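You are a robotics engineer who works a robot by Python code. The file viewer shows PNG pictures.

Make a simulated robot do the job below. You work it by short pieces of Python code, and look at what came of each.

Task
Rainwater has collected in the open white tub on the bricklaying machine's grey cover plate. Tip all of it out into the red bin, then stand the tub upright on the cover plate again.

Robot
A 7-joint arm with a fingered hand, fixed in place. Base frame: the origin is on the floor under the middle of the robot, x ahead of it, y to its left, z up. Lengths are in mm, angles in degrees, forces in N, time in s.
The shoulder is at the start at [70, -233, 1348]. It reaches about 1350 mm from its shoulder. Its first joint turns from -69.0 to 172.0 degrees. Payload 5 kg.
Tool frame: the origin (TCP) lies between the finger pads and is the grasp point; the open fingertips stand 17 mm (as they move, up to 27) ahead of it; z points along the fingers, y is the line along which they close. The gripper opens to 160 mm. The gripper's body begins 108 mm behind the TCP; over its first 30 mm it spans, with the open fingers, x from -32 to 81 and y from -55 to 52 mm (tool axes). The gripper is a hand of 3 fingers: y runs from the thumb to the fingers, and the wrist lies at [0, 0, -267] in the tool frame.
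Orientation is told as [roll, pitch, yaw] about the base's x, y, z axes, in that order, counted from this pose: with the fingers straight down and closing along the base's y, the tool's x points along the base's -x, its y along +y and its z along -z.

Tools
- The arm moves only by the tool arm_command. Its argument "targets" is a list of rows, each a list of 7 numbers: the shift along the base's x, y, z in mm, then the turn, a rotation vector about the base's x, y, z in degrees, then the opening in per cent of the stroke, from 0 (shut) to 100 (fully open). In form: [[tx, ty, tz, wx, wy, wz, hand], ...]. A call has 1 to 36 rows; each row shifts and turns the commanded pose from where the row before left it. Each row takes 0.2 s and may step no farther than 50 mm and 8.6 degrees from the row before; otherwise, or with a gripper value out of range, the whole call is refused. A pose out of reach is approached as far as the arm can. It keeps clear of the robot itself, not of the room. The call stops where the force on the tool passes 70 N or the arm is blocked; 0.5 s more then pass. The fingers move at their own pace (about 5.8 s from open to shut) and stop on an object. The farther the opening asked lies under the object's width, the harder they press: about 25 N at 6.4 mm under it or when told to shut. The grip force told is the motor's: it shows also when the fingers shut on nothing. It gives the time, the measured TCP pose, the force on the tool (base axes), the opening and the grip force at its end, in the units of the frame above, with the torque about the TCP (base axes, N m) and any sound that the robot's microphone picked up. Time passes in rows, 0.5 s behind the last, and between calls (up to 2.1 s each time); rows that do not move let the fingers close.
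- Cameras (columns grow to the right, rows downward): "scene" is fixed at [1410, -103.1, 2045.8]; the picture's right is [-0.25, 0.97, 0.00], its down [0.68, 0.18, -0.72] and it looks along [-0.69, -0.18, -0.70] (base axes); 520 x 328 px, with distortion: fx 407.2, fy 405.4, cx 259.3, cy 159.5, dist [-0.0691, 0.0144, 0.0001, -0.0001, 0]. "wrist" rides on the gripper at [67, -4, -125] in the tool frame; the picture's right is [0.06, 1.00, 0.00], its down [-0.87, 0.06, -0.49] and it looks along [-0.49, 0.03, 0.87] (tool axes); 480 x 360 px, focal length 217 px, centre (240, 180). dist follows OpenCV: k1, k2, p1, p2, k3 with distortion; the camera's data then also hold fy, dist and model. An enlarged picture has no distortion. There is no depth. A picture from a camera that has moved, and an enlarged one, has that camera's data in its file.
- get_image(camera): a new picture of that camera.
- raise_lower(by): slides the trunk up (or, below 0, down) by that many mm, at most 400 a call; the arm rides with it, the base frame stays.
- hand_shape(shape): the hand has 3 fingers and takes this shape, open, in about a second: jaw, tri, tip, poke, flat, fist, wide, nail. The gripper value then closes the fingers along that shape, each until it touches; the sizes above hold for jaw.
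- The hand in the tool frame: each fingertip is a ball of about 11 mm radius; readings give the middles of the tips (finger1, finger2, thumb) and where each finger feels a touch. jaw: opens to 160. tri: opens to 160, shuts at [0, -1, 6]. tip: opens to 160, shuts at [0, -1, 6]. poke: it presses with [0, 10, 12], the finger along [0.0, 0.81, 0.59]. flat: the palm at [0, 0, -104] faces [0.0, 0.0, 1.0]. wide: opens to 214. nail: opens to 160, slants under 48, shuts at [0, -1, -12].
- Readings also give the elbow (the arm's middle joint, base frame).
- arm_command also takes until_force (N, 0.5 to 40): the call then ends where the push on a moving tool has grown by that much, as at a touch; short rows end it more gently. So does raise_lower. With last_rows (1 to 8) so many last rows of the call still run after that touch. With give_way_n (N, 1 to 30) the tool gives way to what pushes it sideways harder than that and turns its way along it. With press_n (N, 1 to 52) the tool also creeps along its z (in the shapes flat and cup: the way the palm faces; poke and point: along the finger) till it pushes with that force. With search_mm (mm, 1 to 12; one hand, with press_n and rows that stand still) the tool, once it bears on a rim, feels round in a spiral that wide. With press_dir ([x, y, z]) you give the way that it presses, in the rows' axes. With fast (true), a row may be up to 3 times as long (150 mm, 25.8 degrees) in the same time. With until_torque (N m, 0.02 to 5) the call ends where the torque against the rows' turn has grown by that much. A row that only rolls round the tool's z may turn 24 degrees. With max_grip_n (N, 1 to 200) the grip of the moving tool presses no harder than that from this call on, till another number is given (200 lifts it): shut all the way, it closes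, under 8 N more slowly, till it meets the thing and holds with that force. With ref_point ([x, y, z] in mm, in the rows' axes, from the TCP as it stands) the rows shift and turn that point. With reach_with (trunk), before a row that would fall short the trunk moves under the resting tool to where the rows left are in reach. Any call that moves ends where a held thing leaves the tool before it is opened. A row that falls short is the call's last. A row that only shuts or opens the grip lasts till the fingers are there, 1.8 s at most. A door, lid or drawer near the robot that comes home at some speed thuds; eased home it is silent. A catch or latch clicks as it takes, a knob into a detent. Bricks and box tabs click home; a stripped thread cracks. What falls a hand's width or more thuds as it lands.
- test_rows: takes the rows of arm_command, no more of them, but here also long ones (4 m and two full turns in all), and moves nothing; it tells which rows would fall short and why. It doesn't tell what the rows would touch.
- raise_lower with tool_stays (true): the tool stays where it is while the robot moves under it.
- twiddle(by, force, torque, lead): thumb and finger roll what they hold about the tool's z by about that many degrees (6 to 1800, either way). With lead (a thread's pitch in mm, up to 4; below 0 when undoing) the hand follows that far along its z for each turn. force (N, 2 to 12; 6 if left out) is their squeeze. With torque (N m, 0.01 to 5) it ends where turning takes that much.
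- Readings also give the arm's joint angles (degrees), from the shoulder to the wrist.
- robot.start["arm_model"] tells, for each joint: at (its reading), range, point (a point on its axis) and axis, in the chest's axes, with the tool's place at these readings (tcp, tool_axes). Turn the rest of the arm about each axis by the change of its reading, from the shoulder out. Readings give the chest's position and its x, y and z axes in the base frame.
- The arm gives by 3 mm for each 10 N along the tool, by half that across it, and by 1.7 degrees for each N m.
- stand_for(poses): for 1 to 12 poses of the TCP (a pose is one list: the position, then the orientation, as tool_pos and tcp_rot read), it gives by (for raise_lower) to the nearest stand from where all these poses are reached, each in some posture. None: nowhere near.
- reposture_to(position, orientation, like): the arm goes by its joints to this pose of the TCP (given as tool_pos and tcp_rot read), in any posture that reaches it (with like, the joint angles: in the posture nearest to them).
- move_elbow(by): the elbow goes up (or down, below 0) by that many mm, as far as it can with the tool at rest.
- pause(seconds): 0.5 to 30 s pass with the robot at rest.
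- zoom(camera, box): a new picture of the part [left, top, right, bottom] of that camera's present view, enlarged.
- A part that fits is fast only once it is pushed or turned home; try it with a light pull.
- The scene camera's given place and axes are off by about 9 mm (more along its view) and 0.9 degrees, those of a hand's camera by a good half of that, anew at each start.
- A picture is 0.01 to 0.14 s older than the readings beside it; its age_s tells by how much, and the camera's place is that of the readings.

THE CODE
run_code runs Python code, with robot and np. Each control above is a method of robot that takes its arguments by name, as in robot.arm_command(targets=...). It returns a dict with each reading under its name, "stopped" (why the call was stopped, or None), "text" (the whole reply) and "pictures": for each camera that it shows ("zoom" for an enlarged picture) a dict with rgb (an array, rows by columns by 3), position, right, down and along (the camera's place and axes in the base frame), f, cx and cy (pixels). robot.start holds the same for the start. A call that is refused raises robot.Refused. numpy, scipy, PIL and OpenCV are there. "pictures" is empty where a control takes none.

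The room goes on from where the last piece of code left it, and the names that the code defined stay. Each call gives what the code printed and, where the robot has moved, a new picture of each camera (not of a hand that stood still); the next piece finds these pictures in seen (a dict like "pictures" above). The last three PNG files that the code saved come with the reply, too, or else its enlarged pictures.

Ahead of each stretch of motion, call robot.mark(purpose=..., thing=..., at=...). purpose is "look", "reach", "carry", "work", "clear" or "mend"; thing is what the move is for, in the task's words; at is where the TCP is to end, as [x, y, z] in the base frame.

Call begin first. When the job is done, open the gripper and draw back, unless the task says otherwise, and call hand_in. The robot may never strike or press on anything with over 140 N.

Request:
begin()

```text
The code runs in /workdir/runs/start0.
t: 0.0
tool_pos: [684.7, 112.5, 1534.2]
tcp_rot: [0.1, 0.1, 0.0]
contact_force: [0.1, 0.7, -1.6]
wrist_torque: [0.0, 0.01, 0.01]
gripper_width: 159.7
grasp_force: 0.2
shape: jaw
fingertips: [[14.9, 90.1, 7.0], [-15.0, 90.1, 6.8], [-0.2, -92.1, 5.4]]
joint angles: [150.8, -0.4, -120.2, 76.8, -83.7, 64.9, 63.2]
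elbow: [360.6, -195.3, 1827.8]
trunk travel left (down, up): [-738.0, 202.0]
chest position: [5.6, -2.3, 1347.5]
chest axes: [[1.0, 0.0004, -0.0038], [-0.0004, 1.0, 0.0012], [0.0038, -0.0012, 1.0]]
at 0 s; pictures: scene, wrist
```

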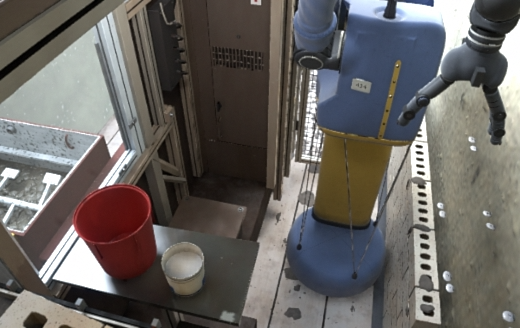

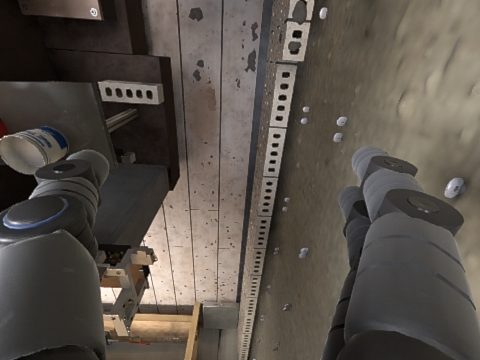

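```python
import numpy as np, json
from PIL import Image
s=robot.start
for k,v in s.items():
    if k not in ('pictures',): print(k, v)
for c,p in s['pictures'].items():
    print(c,{k:v for k,v in p.items() if k!='rgb'})
z1=robot.zoom(camera='scene',box=[50,170,270,328])
z2=robot.zoom(camera='scene',box=[145,228,225,308])
z3=robot.zoom(camera='wrist',box=[0,100,110,190])
for z in (z1,z2,z3):
    print(z['text']); print({k:(v if k!='rgb' else v.shape) for k,v in z['pictures']['zoom'].items()})
```

```text
stopped None
text t: 0.0
tool_pos: [684.7, 112.5, 1534.2]
tcp_rot: [0.1, 0.1, 0.0]
contact_force: [0.1, 0.7, -1.6]
wrist_torque: [0.0, 0.01, 0.01]
gripper_width: 159.7
grasp_force: 0.2
shape: jaw
fingertips: [[14.9, 90.1, 7.0], [-15.0, 90.1, 6.8], [-0.2, -92.1, 5.4]]
joint angles: [150.8, -0.4, -120.2, 76.8, -83.7, 64.9, 63.2]
elbow: [360.6, -195.3, 1827.8]
trunk travel left (down, up): [-738.0, 202.0]
chest position: [5.6, -2.3, 1347.5]
chest axes: [[1.0, 0.0004, -0.0038], [-0.0004, 1.0, 0.0012], [0.0038, -0.0012, 1.0]]
t 0.0
tool_pos [684.7, 112.5, 1534.2]
tcp_rot [0.1, 0.1, 0.0]
contact_force [0.1, 0.7, -1.6]
wrist_torque [0.0, 0.01, 0.01]
gripper_width 159.7
grasp_force 0.2
shape jaw
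fingertips [[14.9, 90.1, 7.0], [-15.0, 90.1, 6.8], [-0.2, -92.1, 5.4]]
joint angles [150.8, -0.4, -120.2, 76.8, -83.7, 64.9, 63.2]
elbow [360.6, -195.3, 1827.8]
trunk travel left (down, up) [-738.0, 202.0]
chest position [5.6, -2.3, 1347.5]
chest axes [[1.0, 0.0004, -0.0038], [-0.0004, 1.0, 0.0012], [0.0038, -0.0012, 1.0]]
arm_model {'at': [150.78, -0.39, -120.23, 76.8, -83.68, 64.94, 63.23], 'range': [[-66.0, 170.0], [-23.0, 147.0], [-147.0, 147.0], [2.0, 144.0], [-84.0, 84.0], [-115.0, 115.0], [-172.0, 172.0]], 'point': [[64.9, -143.6, 1.0], [64.9, -231.5, 1.1], [146.6, -230.2, 148.4], [353.7, -194.5, 482.8], [595.4, 155.8, 498.3], [671.8, 117.3, 459.0], [672.2, 117.2, 404.0]], 'axis': [[0.0, -1.0, 0.0012], [0.8746, -0.0006, -0.4849], [0.4849, 0.008, 0.8746], [-0.7573, 0.504, 0.4153], [0.3722, -0.1894, 0.9086], [0.45, 0.893, 0.0019], [0.0067, -0.0013, -1.0]], 'slides': [False, False, False, False, False, False, False], 'tcp': [673.6, 117.0, 192.2], 'tool_axes': [[-1.0, -0.0004, -0.0067], [-0.0004, 1.0, -0.0013], [0.0067, -0.0013, -1.0]]}
scene {'position': array([1410. , -103.1, 2045.8]), 'right': array([-0.2541,  0.9672,  0.    ]), 'down': array([ 0.6752,  0.1774, -0.716 ]), 'along': array([-0.6925, -0.1819, -0.6981]), 'f': 407.2, 'cx': 259.3, 'cy': 159.5, 'fy': 405.4, 'dist': array([-0.0691,  0.0144,  0.0001, -0.0001,  0.    ]), 'model': 'radial', 'age_s': 0.089}
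wrist {'position': array([ 617.9,  108.4, 1659.2]), 'right': array([-0.0636,  0.998 ,  0.0017]), 'down': array([0.8698, 0.0546, 0.4905]), 'along': array([ 0.4894,  0.0327, -0.8715]), 'f': 217.2, 'cx': 240.0, 'cy': 180.0, 'age_s': 0.026}
2.00 times; it has an f, cx and cy of its own
{'position': array([1410. , -103.1, 2045.8]), 'right': array([-0.2541,  0.9672,  0.    ]), 'down': array([ 0.6752,  0.1774, -0.716 ]), 'along': array([-0.6925, -0.1819, -0.6981]), 'f': 814.3, 'cx': 464.6, 'cy': -21.1, 'age_s': 0.089, 'rgb': (327, 520, 3)}
3.97 times; it has an f, cx and cy of its own
{'position': array([1410. , -103.1, 2045.8]), 'right': array([-0.2541,  0.9672,  0.    ]), 'down': array([ 0.6752,  0.1774, -0.716 ]), 'along': array([-0.6925, -0.1819, -0.6981]), 'f': 1617.6, 'cx': 558.4, 'cy': -273.9, 'age_s': 0.089, 'rgb': (327, 520, 3)}
4.00 times; it has an f, cx and cy of its own
{'position': array([ 617.9,  108.4, 1659.2]), 'right': array([-0.0636,  0.998 ,  0.0017]), 'down': array([0.8698, 0.0546, 0.4905]), 'along': array([ 0.4894,  0.0327, -0.8715]), 'f': 868.6, 'cx': 960.0, 'cy': 320.0, 'age_s': 0.026, 'rgb': (360, 480, 3)}
at 0 s; pictures: 002_zoom.png, 003_zoom.png, 004_zoom.png
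```

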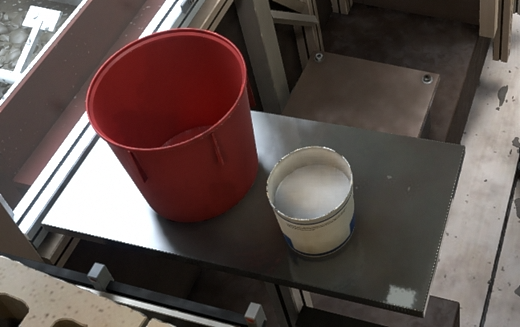

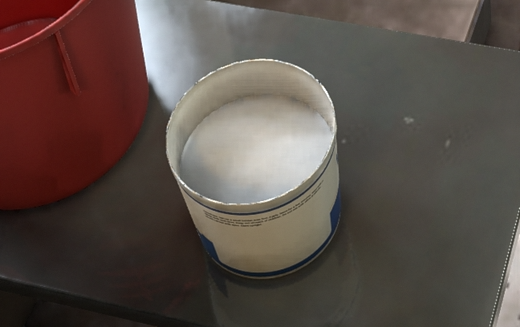

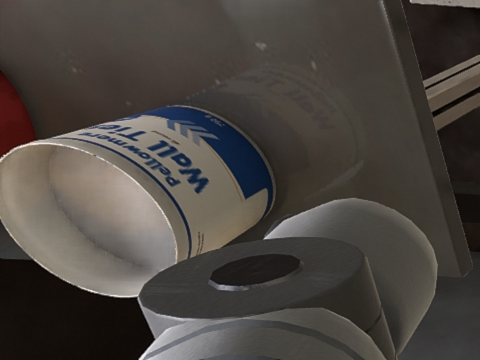

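```python
import cv2
def Z(cam,box):
    return robot.zoom(camera=cam,box=box)['pictures']['zoom']
def save(p,name,k=2,grid=True):
    im=cv2.resize(p['rgb'],None,fx=k,fy=k,interpolation=cv2.INTER_CUBIC)
    Image.fromarray(im).save(name)
S1=z1['pictures']['zoom'];S2=z2['pictures']['zoom'];W1=z3['pictures']['zoom']
W2=Z('wrist',[0,60,160,200])
save(S2,'a.png');save(W1,'b.png');save(W2,'c.png')
print({k:v for k,v in W2.items() if k!='rgb'})
```

```text
{'position': array([ 617.9,  108.4, 1659.2]), 'right': array([-0.0636,  0.998 ,  0.0017]), 'down': array([0.8698, 0.0546, 0.4905]), 'along': array([ 0.4894,  0.0327, -0.8715]), 'f': 558.4, 'cx': 617.1, 'cy': 308.6, 'age_s': 0.026}
at 0 s; pictures: a.png, b.png, c.png
```

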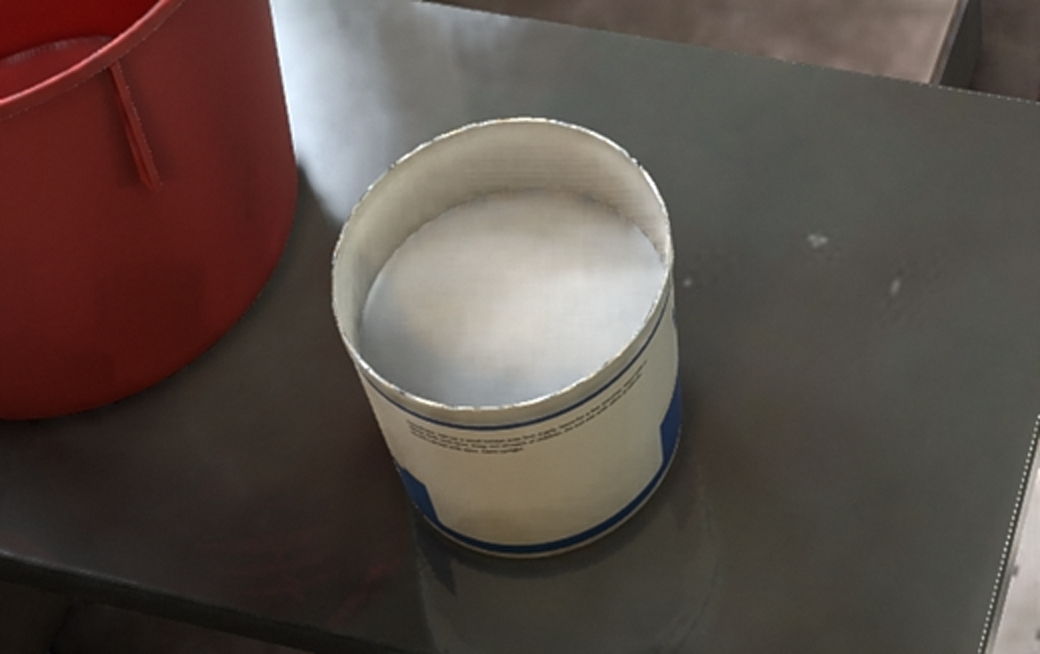

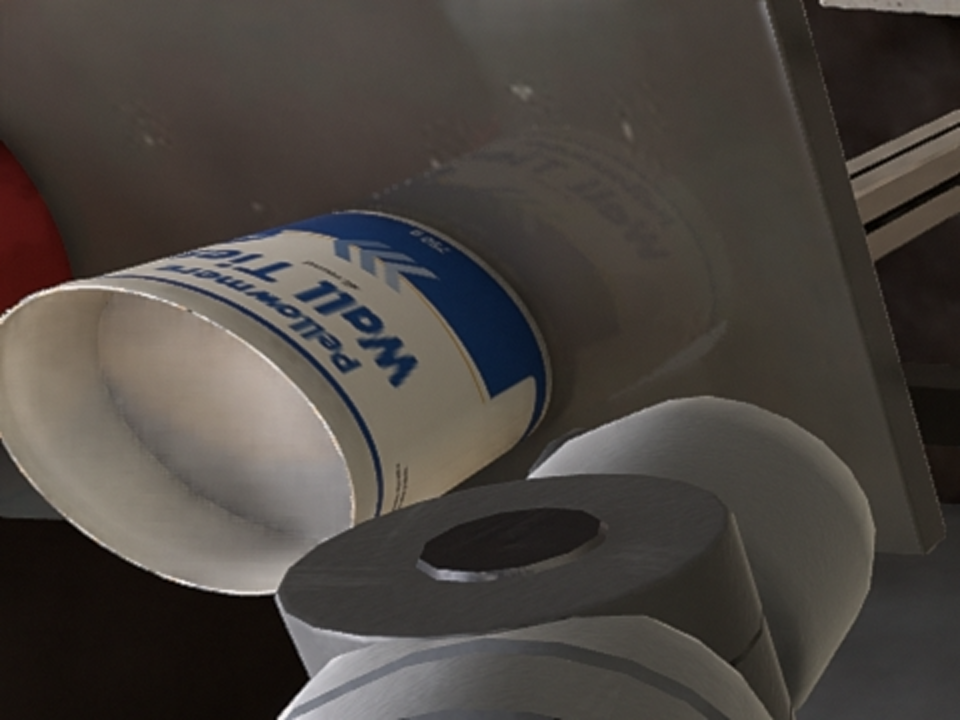

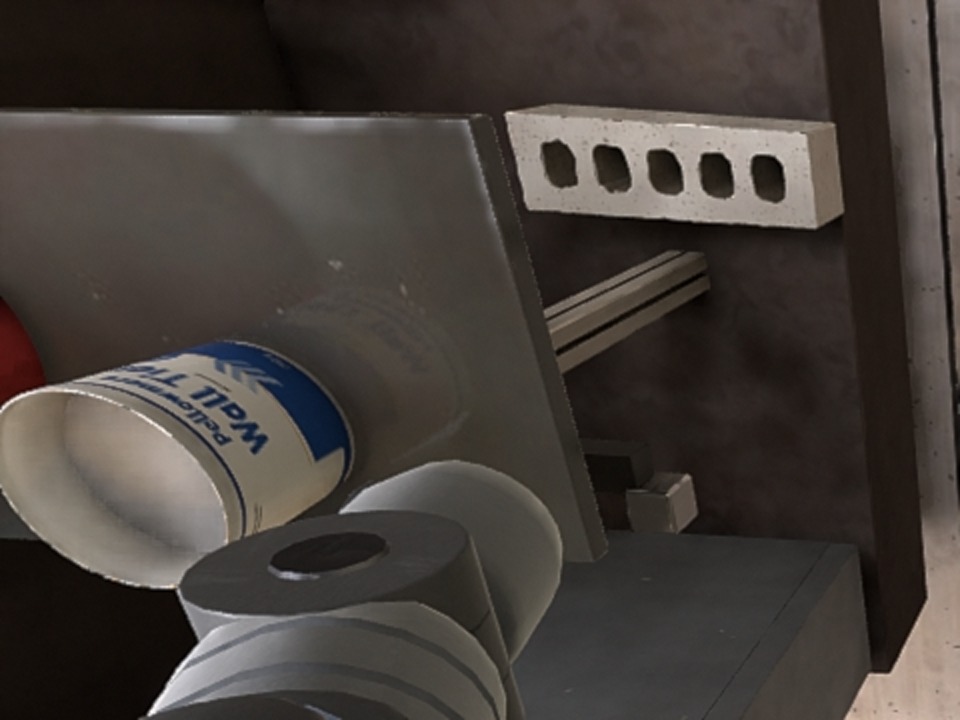

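```python
from scipy.optimize import least_squares
from scipy.spatial.transform import Rotation as Rot
np.set_printoptions(precision=2,suppress=True,linewidth=150)
def ray(p,u,v,k=1):
    u=(u+.5)/k-.5; v=(v+.5)/k-.5
    if 'dist' in p:
        K=np.array([[p['f'],0,p['cx']],[0,p['fy'],p['cy']],[0,0,1]])
        x,y=cv2.undistortPoints(np.array([[[u,v]]],float),K,p['dist'])[0,0]
    else:
        x=(u-p['cx'])/p['f'];y=(v-p['cy'])/p['f']
    d=p['along']+x*p['right']+y*p['down']
    return np.array(p['position'],float),d/np.linalg.norm(d)
def proj(p,P,k=1):
    P=np.atleast_2d(P)-p['position']
    z=P@p['along'];x=P@p['right']/z;y=P@p['down']/z
    if 'dist' in p:
        r2=x*x+y*y;f=1+p['dist'][0]*r2+p['dist'][1]*r2*r2;x=x*f;y=y*f
    return (np.c_[x*p['f']+p['cx'],y*p.get('fy',p['f'])+p['cy']]+.5)*k-.5
def tri(*rs):
    A=np.zeros((3,3));b=np.zeros(3)
    for o,d in rs:
        M=np.eye(3)-np.outer(d,d);A+=M;b+=M@o
    P=np.linalg.solve(A,b)
    return P,[round(float(np.linalg.norm(np.cross(P-o,d))),1) for o,d in rs]
def onz(r,z):
    o,d=r;return o+d*(z-o[2])/d[2]
print('mark1',tri(ray(S2,817,240,2),ray(W1,522,92,2)))
print('mark2',tri(ray(S2,896,287,2),ray(W1,627,129,2)))
print('mark3',tri(ray(S2,688,282,2),ray(W1,435,163,2)))
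print('corner far',tri(ray(S1,464,147),ray(W2,470,118,2)))
print('corner near',tri(ray(S1,423,312),ray(W2,592,560,2)))
rimS=[(333,290),(340,240),(372,185),(420,148),(470,126),(525,118),(580,127),(630,157),(662,200),(674,250),(665,300),(635,345),(590,380),(540,402),(480,410),(420,402),(375,378),(345,340)]
rimW=[(0,318),(40,290),(100,283),(160,296),(220,325),(280,375),(325,425),(350,480),(355,520),(250,595),(190,585),(120,555),(60,510),(10,450)]
def fitc(obs,x0):
    def f(x):
        return [np.linalg.norm(onz(r,x[2])[:2]-x[:2])-x[3] for r in obs]
    r=least_squares(f,x0);return r.x,np.std(r.fun)
print(fitc([ray(S2,*q,2) for q in rimS]+[ray(W1,*q,2) for q in rimW],[850,-450,1100,50]))
```

```text
mark1 (array([ 793.72, -388.45,  994.64]), [11.4, 11.4])
mark2 (array([ 805.17, -354.18,  994.08]), [11.4, 11.4])
mark3 (array([ 822.5 , -429.15,  994.82]), [11.7, 11.7])
corner far (array([ 710.54, -295.09,  987.85]), [10.9, 10.9])
corner near (array([ 976.36, -281.92,  995.5 ]), [11.6, 11.6])
(array([ 897.4 , -454.14, 1112.35,   56.93]), np.float64(9.357082459481772))
at 0 s; pictures: none, as the robot has not moved
```

```python
S3=Z('scene',[385,60,520,160]); S4=Z('scene',[60,175,170,290]); S0=robot.start['pictures']['scene']
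def R_from_rpy(rpy):
    return Rot.from_euler('xyz',rpy,degrees=True).as_matrix()@np.diag([-1,1,-1.])
def rpy_from_R(R):
    return Rot.from_matrix(R@np.diag([-1,1,-1.])).as_euler('xyz',degrees=True)
R0=R_from_rpy(s['tcp_rot']);P0=np.array(s['tool_pos'])
tips=P0+np.array(s['fingertips'])@R0.T
print(tips,proj(S3,tips,2))
im=cv2.resize(S3['rgb'],None,fx=2,fy=2,interpolation=cv2.INTER_CUBIC)
im=(255*(im/255.)**0.7).astype(np.uint8)
for t,q in zip(tips,proj(S3,tips,2)):
    rr=11*S3['f']*2/((t-S3['position'])@S3['along'])
    cv2.circle(im,tuple(int(a) for a in q),int(rr),(255,0,0),1)
Image.fromarray(im).save('a.png');save(S4,'b.png');save(S0,'c.png',3)
```

```text
[[ 669.79  202.61 1527.38]
 [ 699.69  202.61 1527.53]
 [ 684.89   20.41 1528.64]] [[790.08 418.28]
 [805.2  476.87]
 [200.2  353.94]]
at 0 s; pictures: a.png, b.png, c.png
```

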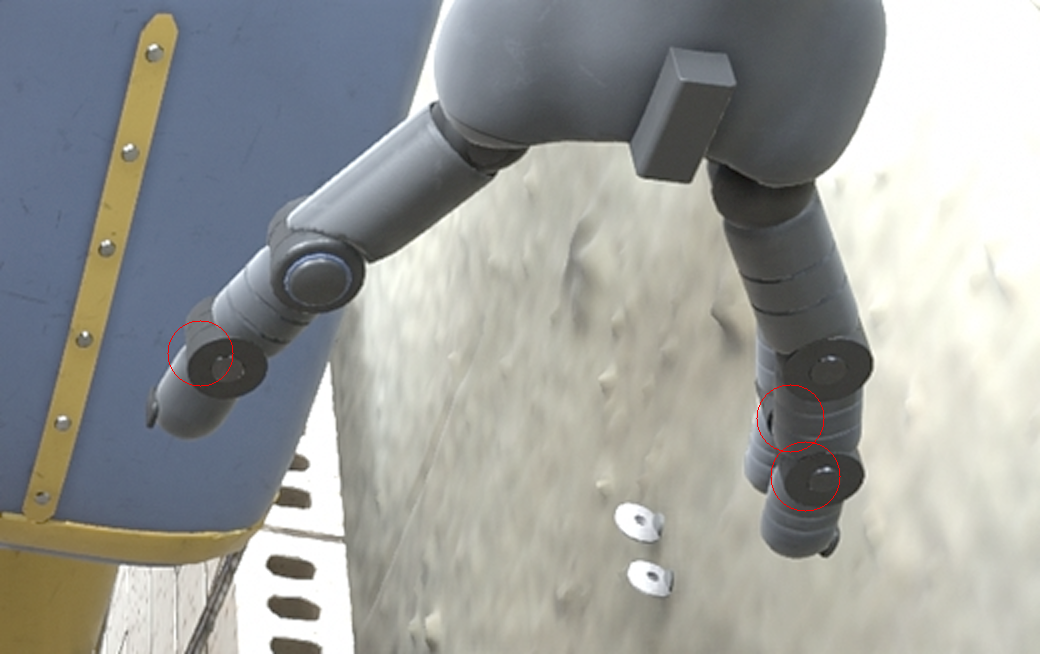

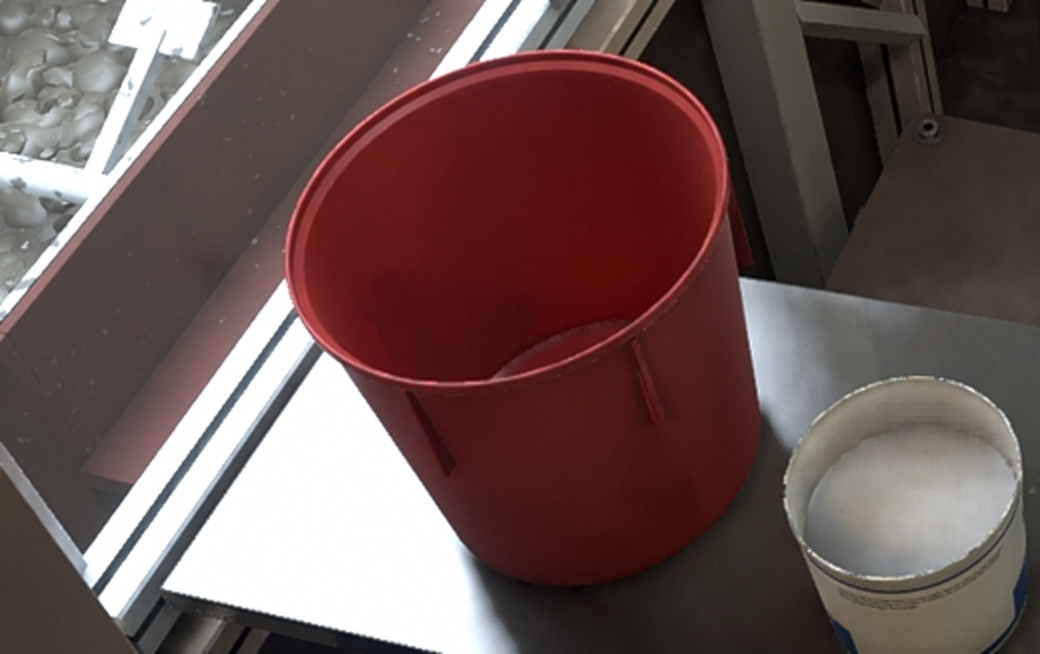

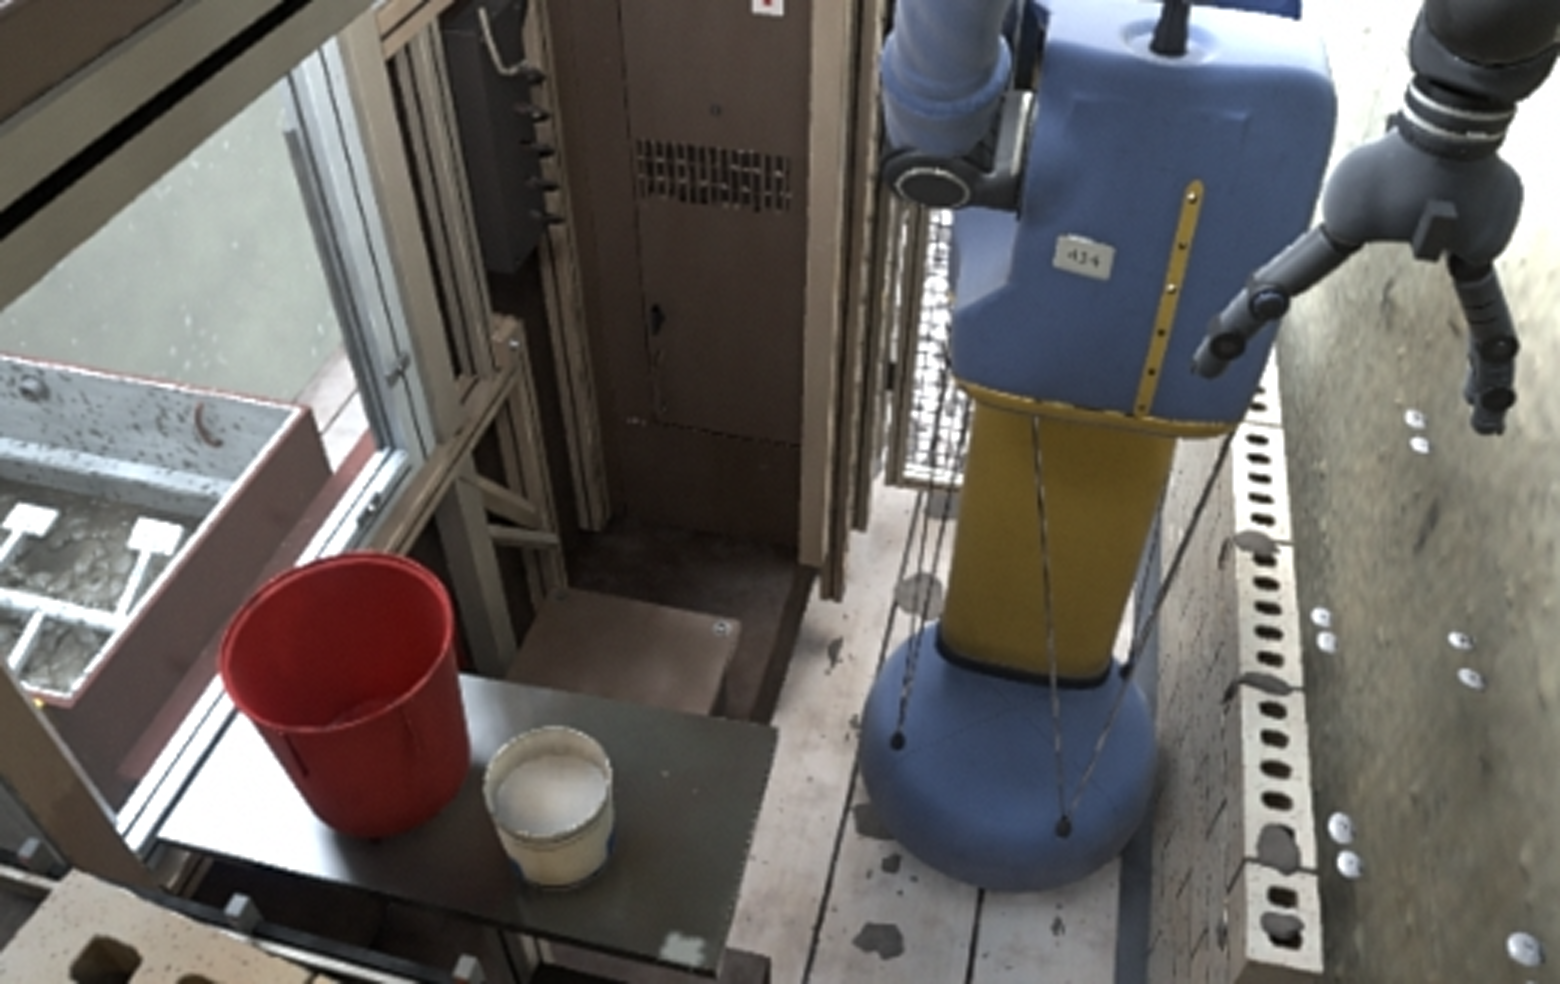

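```python
S5=Z('scene',[255,235,385,328]); W3=Z('wrist',[160,0,360,150]); S6=Z('scene',[390,180,520,328])
save(S5,'a.png');save(W3,'b.png');save(S6,'c.png')
```

```text
at 0 s; pictures: a.png, b.png, c.png
```

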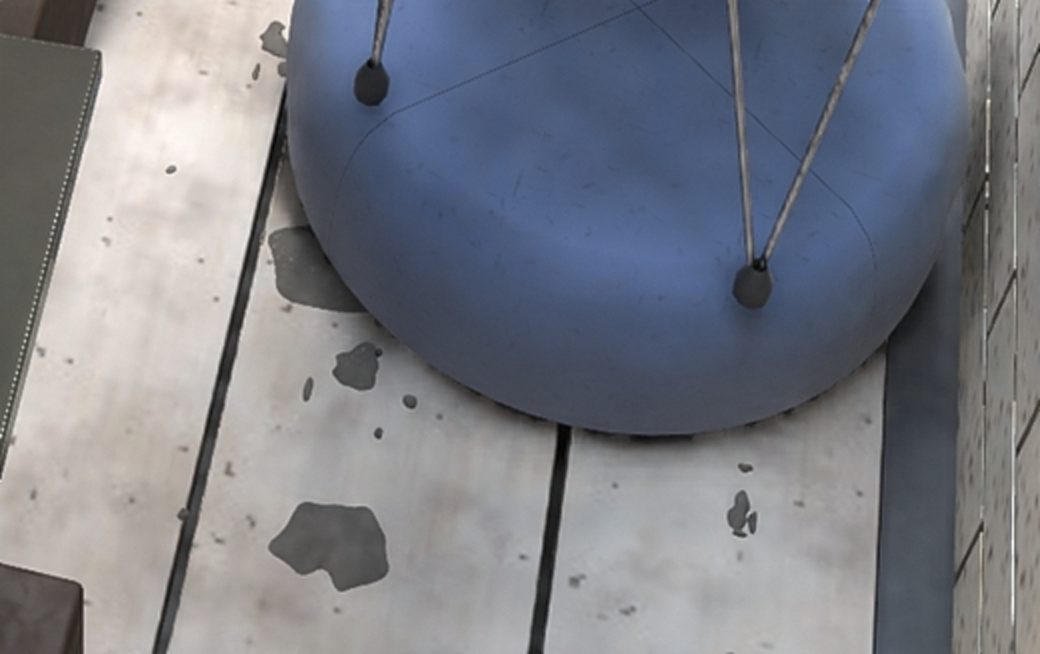

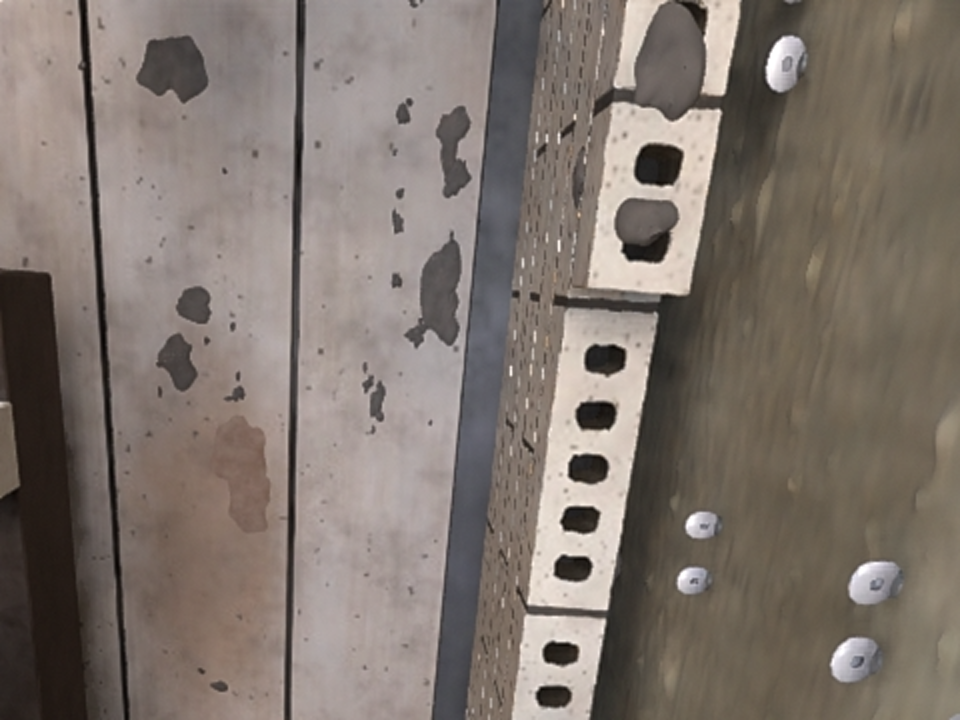

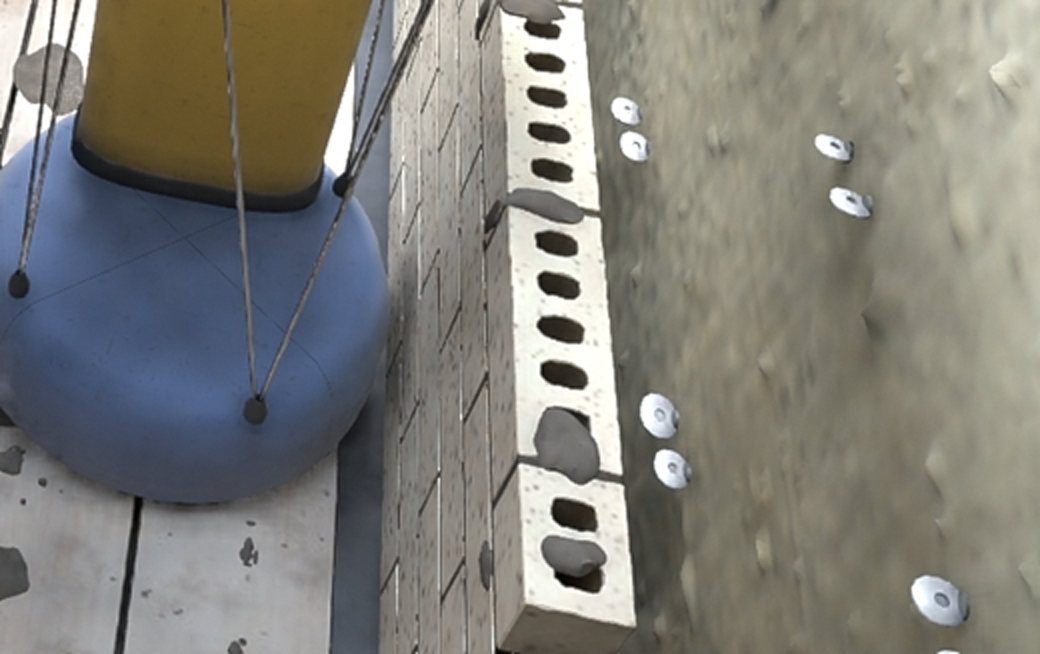

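```python
def corrS(p,x):
    q=dict(p);R=Rot.from_rotvec(np.radians(x[3:6])).as_matrix()
    q['position']=p['position']+x[:3]
    for k in('right','down','along'):q[k]=R@p[k]
    return q
def corrW(p,x):
    q=dict(p);C=np.c_[p['right'],p['down'],p['along']]
    C2=C@Rot.from_rotvec(np.radians(x[3:6])).as_matrix()
    q['position']=p['position']+C@x[:3]
    q['right'],q['down'],q['along']=C2.T
    return q
pts={
'm1':[('S',S2,817,240),('W',W1,522,92)],
'm2':[('S',S2,896,287),('W',W1,627,129)],
'm3':[('S',S2,688,282),('W',W1,435,163)],
'f1':[('S',S5,321,570),('W',W3,171,91)],
'f2':[('S',S5,269,546),('W',W3,137,76)],
'f3':[('S',S5,576,581),('W',W3,318,65)],
'f4':[('S',S5,183,514),('W',W3,83,66)],
'b1':[('S',S6,574,514),('W',W3,659,164)],
'b2':[('S',S6,526,604),('W',W3,587,288)],
'b3':[('S',S6,636,625),('W',W3,690,294)],
'd1':[('S',S6,672,468),('W',W3,787,64)],
}
known=[(S3,190,403,tips[2]),(S3,797,522,tips[1]),(S3,778,462,tips[0])]
def BA(pts,known):
    names=list(pts)
    X0=np.concatenate([np.zeros(12)]+[tri(*[ray(p,u,v,2) for c,p,u,v in pts[n]])[0] for n in names])
    def f(x):
        r=list(x[:3]/6)+list(x[3:6]/0.6)+list(x[6:9]/3)+list(x[9:12]/0.33)
        zs=[]
        for i,n in enumerate(names):
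            P=x[12+3*i:15+3*i]
            for c,p,u,v in pts[n]:
                q=corrS(p,x[:6]) if c=='S' else corrW(p,x[6:12])
                r+=list((proj(q,P,2)[0]-[u,v])/2)
            if n[0]=='f': r.append(P[2]/4)
            if n[0]=='m': zs.append(P[2])
        r+=list((np.array(zs)-np.mean(zs))/0.7)
        for p,u,v,P in known: r+=list((proj(corrS(p,x[:6]),P,2)[0]-[u,v])/5)
        return r
    r=least_squares(f,X0)
    return r,{n:r.x[12+3*i:15+3*i] for i,n in enumerate(names)}
r,PP=BA(pts,known);xS=r.x[:6];xW=r.x[6:12]
print(xS,xW,r.cost);print(PP);print(r.fun)
cS=lambda p:corrS(p,xS);cW=lambda p:corrW(p,xW)
tub,e=fitc([ray(cS(S2),*q,2) for q in rimS]+[ray(cW(W1),*q,2) for q in rimW],[850,-450,1100,50]);print('tub rim',tub,e)
zp=np.mean([PP[k][2] for k in('m1','m2','m3')])
def fitz(obs,z,x0):
    r=least_squares(lambda x:[np.linalg.norm(onz(r,z)[:2]-x[:2])-x[2] for r in obs],x0);return r.x,np.std(r.fun)
botS=[(412,505),(440,533),(480,552),(530,559),(580,547),(630,518),(665,478),(680,440)]
botW=[(345,209),(400,218),(460,250),(510,295),(540,345),(552,385),(545,415)]
print('tub bottom',zp,fitz([ray(cS(S2),*q,2) for q in botS]+[ray(cW(W1),*q,2) for q in botW],zp,[880,-450,50]))
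binrim=[(286,262),(298,205),(340,145),(400,95),(470,63),(560,49),(640,62),(700,102),(726,155),(728,205),(703,270),(650,325),(580,365),(500,387),(430,392),(365,375),(315,340),(293,300)]
binbot=[(470,550),(510,577),(565,587),(630,575),(690,545),(740,495),(760,440)]
bb=fitz([ray(cS(S4),*q,2) for q in binbot],zp,[850,-650,80]);print('bin bottom',bb)
for z in (1180,1200,1220,1240,1260): print(z,fitz([ray(cS(S4),*q,2) for q in binrim],z,[850,-650,100]))
for q in [(464,147),(423,312),(42,224)]: print(onz(ray(cS(S1),*q),zp))
wat=[(360,335),(375,280),(410,235),(460,203),(520,190),(580,198),(630,222),(660,260)]
for z in (1000,1020,1040,1060,1070,1080,1090): print(z,fitz([ray(cS(S2),*q,2) for q in wat],z,[880,-450,50]))
```

```text
[-5.05 -5.52  1.29 -0.14  0.83 -0.55] [ 2.98  1.86  1.82 -0.09  0.14 -0.41] 5.7818136471605
{'m1': array([ 789.6 , -376.16, 1022.6 ]), 'm2': array([ 800.64, -342.7 , 1022.36]), 'm3': array([ 817.75, -415.99, 1022.53]), 'f1': array([ 432.62, -177.79,    0.58]), 'f2': array([ 421.66, -220.38,   -1.59]), 'f3': array([392.92,  10.93,  -0.01]), 'f4': array([ 414.84, -289.33,    0.27]), 'b1': array([521.69, 338.1 , 599.16]), 'b2': array([617.13, 293.55, 597.97]), 'b3': array([615.  , 383.85, 601.55]), 'd1': array([445.36, 431.81, 587.48])}
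[-0.84 -0.92  0.22 -0.24  1.38 -0.92  0.99  0.62  0.61 -0.27  0.44 -1.24 -0.06  0.17  0.03 -0.16 -0.24 -0.58  0.32  0.32  0.02  0.1  -0.03 -0.07
  0.23  0.33 -0.47 -0.36  0.15  0.15 -0.39 -0.14  0.55 -0.4   0.02  0.01 -0.04 -0.01 -0.    0.32  0.33 -0.61 -0.28  0.07 -0.16 -0.03  0.17  0.05
 -0.5  -0.1   0.56  0.18  0.12  0.01 -0.13 -0.04 -0.07 -0.01  0.07  0.02  0.14 -0.19  0.05  0.19 -0.17 -0.22  0.1   0.3   0.34]
tub rim [ 885.94 -445.19 1129.73   54.92] 0.6396695818768637
tub bottom 1022.49756659297 (array([ 886.6 , -446.79,   48.26]), np.float64(1.1436123783061025))
bin bottom (array([ 847.87, -644.91,   82.02]), np.float64(0.3751080526898814))
1180 (array([ 820.42, -670.68,  106.67]), np.float64(1.2360986382054215))
1200 (array([ 833.91, -657.71,  104.21]), np.float64(1.207587288122133))
1220 (array([ 847.39, -644.75,  101.75]), np.float64(1.1790759380388103))
1240 (array([ 860.87, -631.78,   99.29]), np.float64(1.1505645879555075))
1260 (array([ 874.35, -618.82,   96.83]), np.float64(1.1220532378722279))
[ 711.93 -283.16 1022.5 ]
[ 968.87 -272.21 1022.5 ]
[ 979.39 -819.54 1022.5 ]
1000 (array([ 835.4 , -479.21,   56.29]), np.float64(0.545693657908407))
1020 (array([ 846.28, -472.13,   55.22]), np.float64(0.5352706293724682))
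1040 (array([ 857.16, -465.05,   54.14]), np.float64(0.5248476008366832))
1060 (array([ 868.04, -457.98,   53.07]), np.float64(0.5144245723006697))
1070 (array([ 873.48, -454.44,   52.53]), np.float64(0.5092130580327158))
1080 (array([ 878.92, -450.9 ,   51.99]), np.float64(0.5040015437647954))
1090 (array([ 884.36, -447.36,   51.45]), np.float64(0.49879002949675355))
at 0 s; pictures: none, as the robot has not moved
```

```python
am=s['arm_model'];AT=np.array(am['at']);RG=np.array(am['range']);PT=np.array(am['point']);AX=np.array(am['axis']);AX/=np.linalg.norm(AX,axis=1)[:,None]
CH=np.array(s['chest position']);CA=np.array(s['chest axes']).T
def fk(q,ch=None,full=False):
    ch=CH if ch is None else ch
    R=np.eye(3);t=np.zeros(3);ps=[];ax=[]
    for i in range(7):
        ps.append(ch+CA@(R@PT[i]+t));ax.append(CA@R@AX[i])
        Ri=Rot.from_rotvec(AX[i]*np.radians(q[i]-AT[i])).as_matrix()
        t=t+R@(PT[i]-Ri@PT[i]);R=R@Ri
    P=ch+CA@(R@np.array(am['tcp'])+t);Rt=CA@R@np.array(am['tool_axes']).T
    return (P,Rt,np.array(ps),np.array(ax)) if full else (P,Rt)
print(fk(AT,full=True))
def ik(P,R,q,n=60,w=0.02):
    q=q.copy();mid=RG.mean(1);half=(RG[:,1]-RG[:,0])/2
    for it in range(n):
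        p,Rt,ps,ax=fk(q,full=True)
        e=np.r_[(P-p)/300,Rot.from_matrix(R@Rt.T).as_rotvec()]
        J=np.r_[np.cross(ax,p-ps).T/300,ax.T]
        Ji=J.T@np.linalg.inv(J@J.T+1e-4*np.eye(6))
        u=(q-mid)/half
        dq=Ji@e+((np.eye(7)-Ji@J)@(-w*u**5) if it<5 else 0)
        q=np.clip(q+np.degrees(dq),RG[:,0],RG[:,1])
        if it>5 and np.linalg.norm(e)<1e-4:break
    return q,np.linalg.norm(e)
def Rgrasp(psi,pit):
    a=np.radians(psi);b=np.radians(pit)
    z=np.array([np.cos(a)*np.cos(b),np.sin(a)*np.cos(b),-np.sin(b)])
    x=np.array([np.cos(a)*np.sin(b),np.sin(a)*np.sin(b),np.cos(b)])
    return np.c_[x,np.cross(z,x),z]
def rows_from(poses,P,R,hand):
    rows=[]
    for i,(p,r) in enumerate(poses):
        h=hand[i] if np.ndim(hand) else hand
        rows.append([float(a) for a in (*(p-P),*Rot.from_matrix(r@R.T).as_rotvec(degrees=True),h)]);P,R=p,r
    return rows
def mx(rows):
    a=np.array(rows);return len(a),np.linalg.norm(a[:,:3],axis=1).max(),np.linalg.norm(a[:,3:6],axis=1).max()
ss=lambda t:t*t*(3-2*t)
def slerp(Ra,Rb,t): return Rot.from_rotvec(Rot.from_matrix(Rb@Ra.T).as_rotvec()*t).as_matrix()@Ra
TC=np.array([886.2,-446,1022.5])
for psi in (-35,-50):
    Rg=Rgrasp(psi,20);G=TC+[0,0,56];Pre=G-Rg[:,2]*140+[0,0,20]
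    poses=[(P0+(Pre-P0)*ss(t),slerp(R0,Rg,ss(t))) for t in np.linspace(0,1,29)[1:]]
    poses+=[(G,Rg),(G+[0,0,110],Rg),(G+[0,0,220],Rg)]
    a=np.radians(psi-50);d=np.array([np.cos(a),np.sin(a),0]);axis=np.cross([0,0,1],d)
    for th in range(15,121,15):
        Rr=Rot.from_rotvec(axis*np.radians(th)).as_matrix()
        lip=np.array([848,-645,1250+107*max(0,np.cos(np.radians(th)))])-d*45
        poses.append((lip-Rr@(d*55+[0,0,51]),Rr@Rg))
    q=AT.copy();print('psi',psi)
    for i,(p,r) in enumerate(poses):
        q,e=ik(p,r,q)
        if i%3==0 or i>26: f=fk(q,full=True);print(i,p.round(),q.round(),round(e,3),'elb',f[2][3].round(),'wr',f[2][5].round())
    rows=rows_from(poses[1:28:2]+poses[28:],P0,R0,100)
    print(robot.test_rows(targets=rows))
```

```text
(array([ 679.88,  114.74, 1537.28]), array([[-1., -0.,  0.],
       [-0.,  1., -0.],
       [-0., -0., -1.]]), array([[  70.56, -145.88, 1348.08],
       [  70.6 , -233.78, 1348.08],
       [ 152.86, -232.62, 1495.07],
       [ 361.21, -197.24, 1828.72],
       [ 602.83,  153.14, 1843.72],
       [ 679.1 ,  114.72, 1804.09],
       [ 679.29,  114.68, 1749.09]]), array([[ 0.  , -1.  ,  0.  ],
       [ 0.87,  0.  , -0.49],
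       [ 0.49,  0.01,  0.87],
       [-0.76,  0.5 ,  0.42],
       [ 0.38, -0.19,  0.91],
       [ 0.45,  0.89,  0.  ],
       [ 0.  , -0.  , -1.  ]]))
psi -35
0 [ 685.  111. 1533.] [ 151.   -1. -122.   77.  -82.   66.   63.] 0.0 elb [ 360. -195. 1829.] wr [ 686.  112. 1800.]
3 [ 690.   86. 1513.] [ 153.   -3. -129.   79.  -79.   69.   55.] 0.0 elb [ 344. -171. 1836.] wr [ 696.  108. 1779.]
6 [ 699.   37. 1474.] [ 155.   -8. -138.   83.  -76.   70.   40.] 0.0 elb [ 329. -133. 1838.] wr [ 709.  100. 1733.]
9 [ 712.  -28. 1421.] [ 155.  -11. -144.   89.  -73.   62.   25.] 0.0 elb [ 329. -109. 1832.] wr [ 711.   87. 1662.]
12 [ 727. -103. 1361.] [ 153.  -10. -146.   99.  -71.   46.   12.] 0.0 elb [ 345. -112. 1824.] wr [ 696.   60. 1570.]
15 [ 742. -180. 1299.] [ 149.   -8. -147.  111.  -71.   25.    2.] 0.0 elb [ 381. -137. 1808.] wr [ 664.   10. 1469.]
18 [ 756. -253. 1241.] [ 142.   -1. -147.  120.  -77.    0.   -7.] 0.0 elb [ 443. -200. 1769.] wr [ 627.  -62. 1375.]
21 [ 767. -314. 1192.] [ 134.    7. -147.  126.  -84.  -23.  -15.] 0.059 elb [ 498. -282. 1711.] wr [ 596. -131. 1303.]
24 [ 775. -355. 1159.] [ 129.   13. -147.  129.  -84.  -39.  -22.] 0.233 elb [ 519. -336. 1672.] wr [ 576. -168. 1263.]
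27 [ 778. -371. 1146.] [ 128.   16. -147.  130.  -84.  -45.  -26.] 0.283 elb [ 524. -364. 1656.] wr [ 572. -186. 1250.]
28 [ 886. -446. 1078.] [ 118.   31. -147.  112.  -75.  -57.  -57.] 0.0 elb [ 520. -508. 1548.] wr [ 681. -302. 1170.]
29 [ 886. -446. 1188.] [ 127.   35. -143.  115.  -76.  -51.  -64.] 0.0 elb [ 467. -537. 1609.] wr [ 681. -302. 1280.]
30 [ 886. -446. 1298.] [ 135.   38. -139.  116.  -78.  -44.  -72.] 0.0 elb [ 414. -558. 1655.] wr [ 681. -302. 1390.]
31 [ 838. -534. 1318.] [ 143.   58. -136.  118.  -69.  -37.  -87.] 0.0 elb [ 286. -694. 1591.] wr [ 635. -419. 1448.]
32 [ 838. -527. 1326.] [ 143.   63. -131.  115.  -67.  -26.  -86.] 0.0 elb [ 260. -719. 1561.] wr [ 638. -450. 1486.]
33 [ 838. -526. 1328.] [ 142.   67. -126.  112.  -64.  -15.  -84.] 0.0 elb [ 238. -740. 1527.] wr [ 642. -493. 1507.]
34 [ 838. -529. 1326.] [ 140.   72. -123.  108.  -60.   -5.  -82.] 0.0 elb [ 218. -758. 1492.] wr [ 646. -544. 1511.]
35 [ 839. -537. 1318.] [ 137.   76. -120.  105.  -55.    5.  -78.] 0.0 elb [ 199. -771. 1456.] wr [ 651. -600. 1497.]
36 [ 840. -549. 1305.] [ 132.   80. -118.  101.  -49.   15.  -74.] 0.0 elb [ 181. -780. 1424.] wr [ 656. -657. 1466.]
37 [ 841. -565. 1316.] [ 128.   82. -116.   96.  -42.   26.  -67.] 0.0 elb [ 169. -785. 1405.] wr [ 661. -711. 1448.]
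38 [ 843. -584. 1323.] [ 123.   84. -114.   92.  -32.   36.  -56.] 0.0 elb [ 159. -788. 1387.] wr [ 665. -759. 1417.]
{'stopped': None, 'text': 'would fall short: row 11, 12, 13, 14, 15 (row 11: joint 3, 5 at its end (1 is at the shoulder); short by 17.0 mm and 4.0 degrees; another posture of the arm reaches the last pose; with reach_with the robot looks for a place from which the rows are in reach)\nfingertips at the last pose, as now bent (base frame): [[791.0, -558.0, 1252.0], [781.0, -537.0, 1272.0], [907.0, -608.0, 1383.0]]', 'would fall short': 'row 11, 12, 13, 14, 15 (row 11: joint 3, 5 at its end (1 is at the shoulder); short by 17.0 mm and 4.0 degrees; another posture of the arm reaches the last pose; with reach_with the robot looks for a place from which the rows are in reach)', 'fingertips at the last pose, as now bent (base frame)': [[791.0, -558.0, 1252.0], [781.0, -537.0, 1272.0], [907.0, -608.0, 1383.0]], 'pictures': {}}
psi -50
0 [ 685.  111. 1533.] [ 151.   -1. -122.   77.  -82.   66.   63.] 0.0 elb [ 360. -195. 1829.] wr [ 686.  112. 1800.]
3 [ 691.   87. 1513.] [ 153.   -4. -129.   78.  -79.   70.   55.] 0.0 elb [ 346. -169. 1835.] wr [ 700.  107. 1779.]
6 [ 703.   41. 1474.] [ 155.   -9. -140.   81.  -76.   73.   40.] 0.0 elb [ 333. -123. 1834.] wr [ 721.   99. 1733.]
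9 [ 719.  -21. 1421.] [ 153.  -13. -147.   85.  -75.   67.   23.] 0.0 elb [ 342.  -90. 1820.] wr [ 736.   88. 1664.]
12 [ 737.  -92. 1361.] [ 149.  -12. -147.   92.  -78.   52.    8.] 0.0 elb [ 378.  -98. 1800.] wr [ 736.   68. 1575.]
15 [ 756. -165. 1299.] [ 144.   -9. -147.  101.  -79.   33.   -2.] 0.0 elb [ 417. -123. 1778.] wr [ 719.   32. 1476.]
18 [ 773. -234. 1241.] [ 138.   -5. -147.  109.  -82.   13.  -10.] 0.0 elb [ 467. -167. 1742.] wr [ 691.  -22. 1381.]
21 [ 788. -291. 1192.] [ 132.    0. -147.  115.  -84.   -6.  -16.] 0.083 elb [ 510. -215. 1700.] wr [ 662.  -70. 1307.]
24 [ 798. -331. 1159.] [ 128.    4. -147.  118.  -84.  -20.  -20.] 0.219 elb [ 534. -250. 1668.] wr [ 641. -100. 1262.]
27 [ 802. -345. 1146.] [ 126.    5. -147.  119.  -84.  -25.  -22.] 0.272 elb [ 541. -265. 1655.] wr [ 634. -112. 1247.]
28 [ 886. -446. 1078.] [ 116.   20. -147.  105.  -84.  -41.  -38.] 0.134 elb [ 565. -407. 1553.] wr [ 728. -235. 1176.]
29 [ 886. -446. 1188.] [ 126.   22. -147.  108.  -84.  -35.  -45.] 0.086 elb [ 518. -421. 1635.] wr [ 727. -242. 1284.]
30 [ 886. -446. 1298.] [ 136.   23. -147.  109.  -84.  -30.  -53.] 0.015 elb [ 462. -432. 1701.] wr [ 725. -252. 1390.]
31 [ 867. -535. 1318.] [ 143.   40. -145.  110.  -75.  -30.  -64.] 0.0 elb [ 364. -580. 1681.] wr [ 701. -372. 1448.]
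32 [ 869. -529. 1326.] [ 144.   48. -140.  109.  -71.  -24.  -65.] 0.0 elb [ 327. -633. 1651.] wr [ 696. -403. 1486.]
33 [ 869. -527. 1328.] [ 144.   55. -135.  108.  -66.  -18.  -65.] 0.0 elb [ 293. -681. 1608.] wr [ 688. -445. 1507.]
34 [ 868. -530. 1326.] [ 142.   63. -130.  107.  -62.  -12.  -64.] 0.0 elb [ 261. -721. 1556.] wr [ 679. -495. 1511.]
35 [ 867. -538. 1318.] [ 140.   70. -126.  106.  -55.   -6.  -62.] 0.0 elb [ 228. -752. 1500.] wr [ 670. -550. 1497.]
36 [ 865. -550. 1305.] [ 136.   77. -123.  105.  -47.    1.  -59.] 0.0 elb [ 195. -774. 1446.] wr [ 660. -607. 1466.]
37 [ 862. -566. 1316.] [ 132.   82. -120.  102.  -40.    9.  -54.] 0.0 elb [ 166. -785. 1409.] wr [ 650. -661. 1448.]
38 [ 859. -584. 1323.] [ 128.   86. -118.  100.  -29.   17.  -47.] 0.0 elb [ 140. -791. 1380.] wr [ 642. -708. 1417.]
{'stopped': None, 'text': 'would fall short: row 11, 12, 13, 14, 15, 16, 17 (row 11: joint 3, 5 at its end (1 is at the shoulder); short by 27.0 mm and 6.0 degrees; another posture of the arm reaches the last pose; with reach_with the robot looks for a place from which the rows are in reach)\nfingertips at the last pose, as now bent (base frame): [[814.0, -546.0, 1252.0], [810.0, -524.0, 1272.0], [913.0, -625.0, 1383.0]]', 'would fall short': 'row 11, 12, 13, 14, 15, 16, 17 (row 11: joint 3, 5 at its end (1 is at the shoulder); short by 27.0 mm and 6.0 degrees; another posture of the arm reaches the last pose; with reach_with the robot looks for a place from which the rows are in reach)', 'fingertips at the last pose, as now bent (base frame)': [[814.0, -546.0, 1252.0], [810.0, -524.0, 1272.0], [913.0, -625.0, 1383.0]], 'pictures': {}}
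at 0 s; pictures: scene, wrist
```

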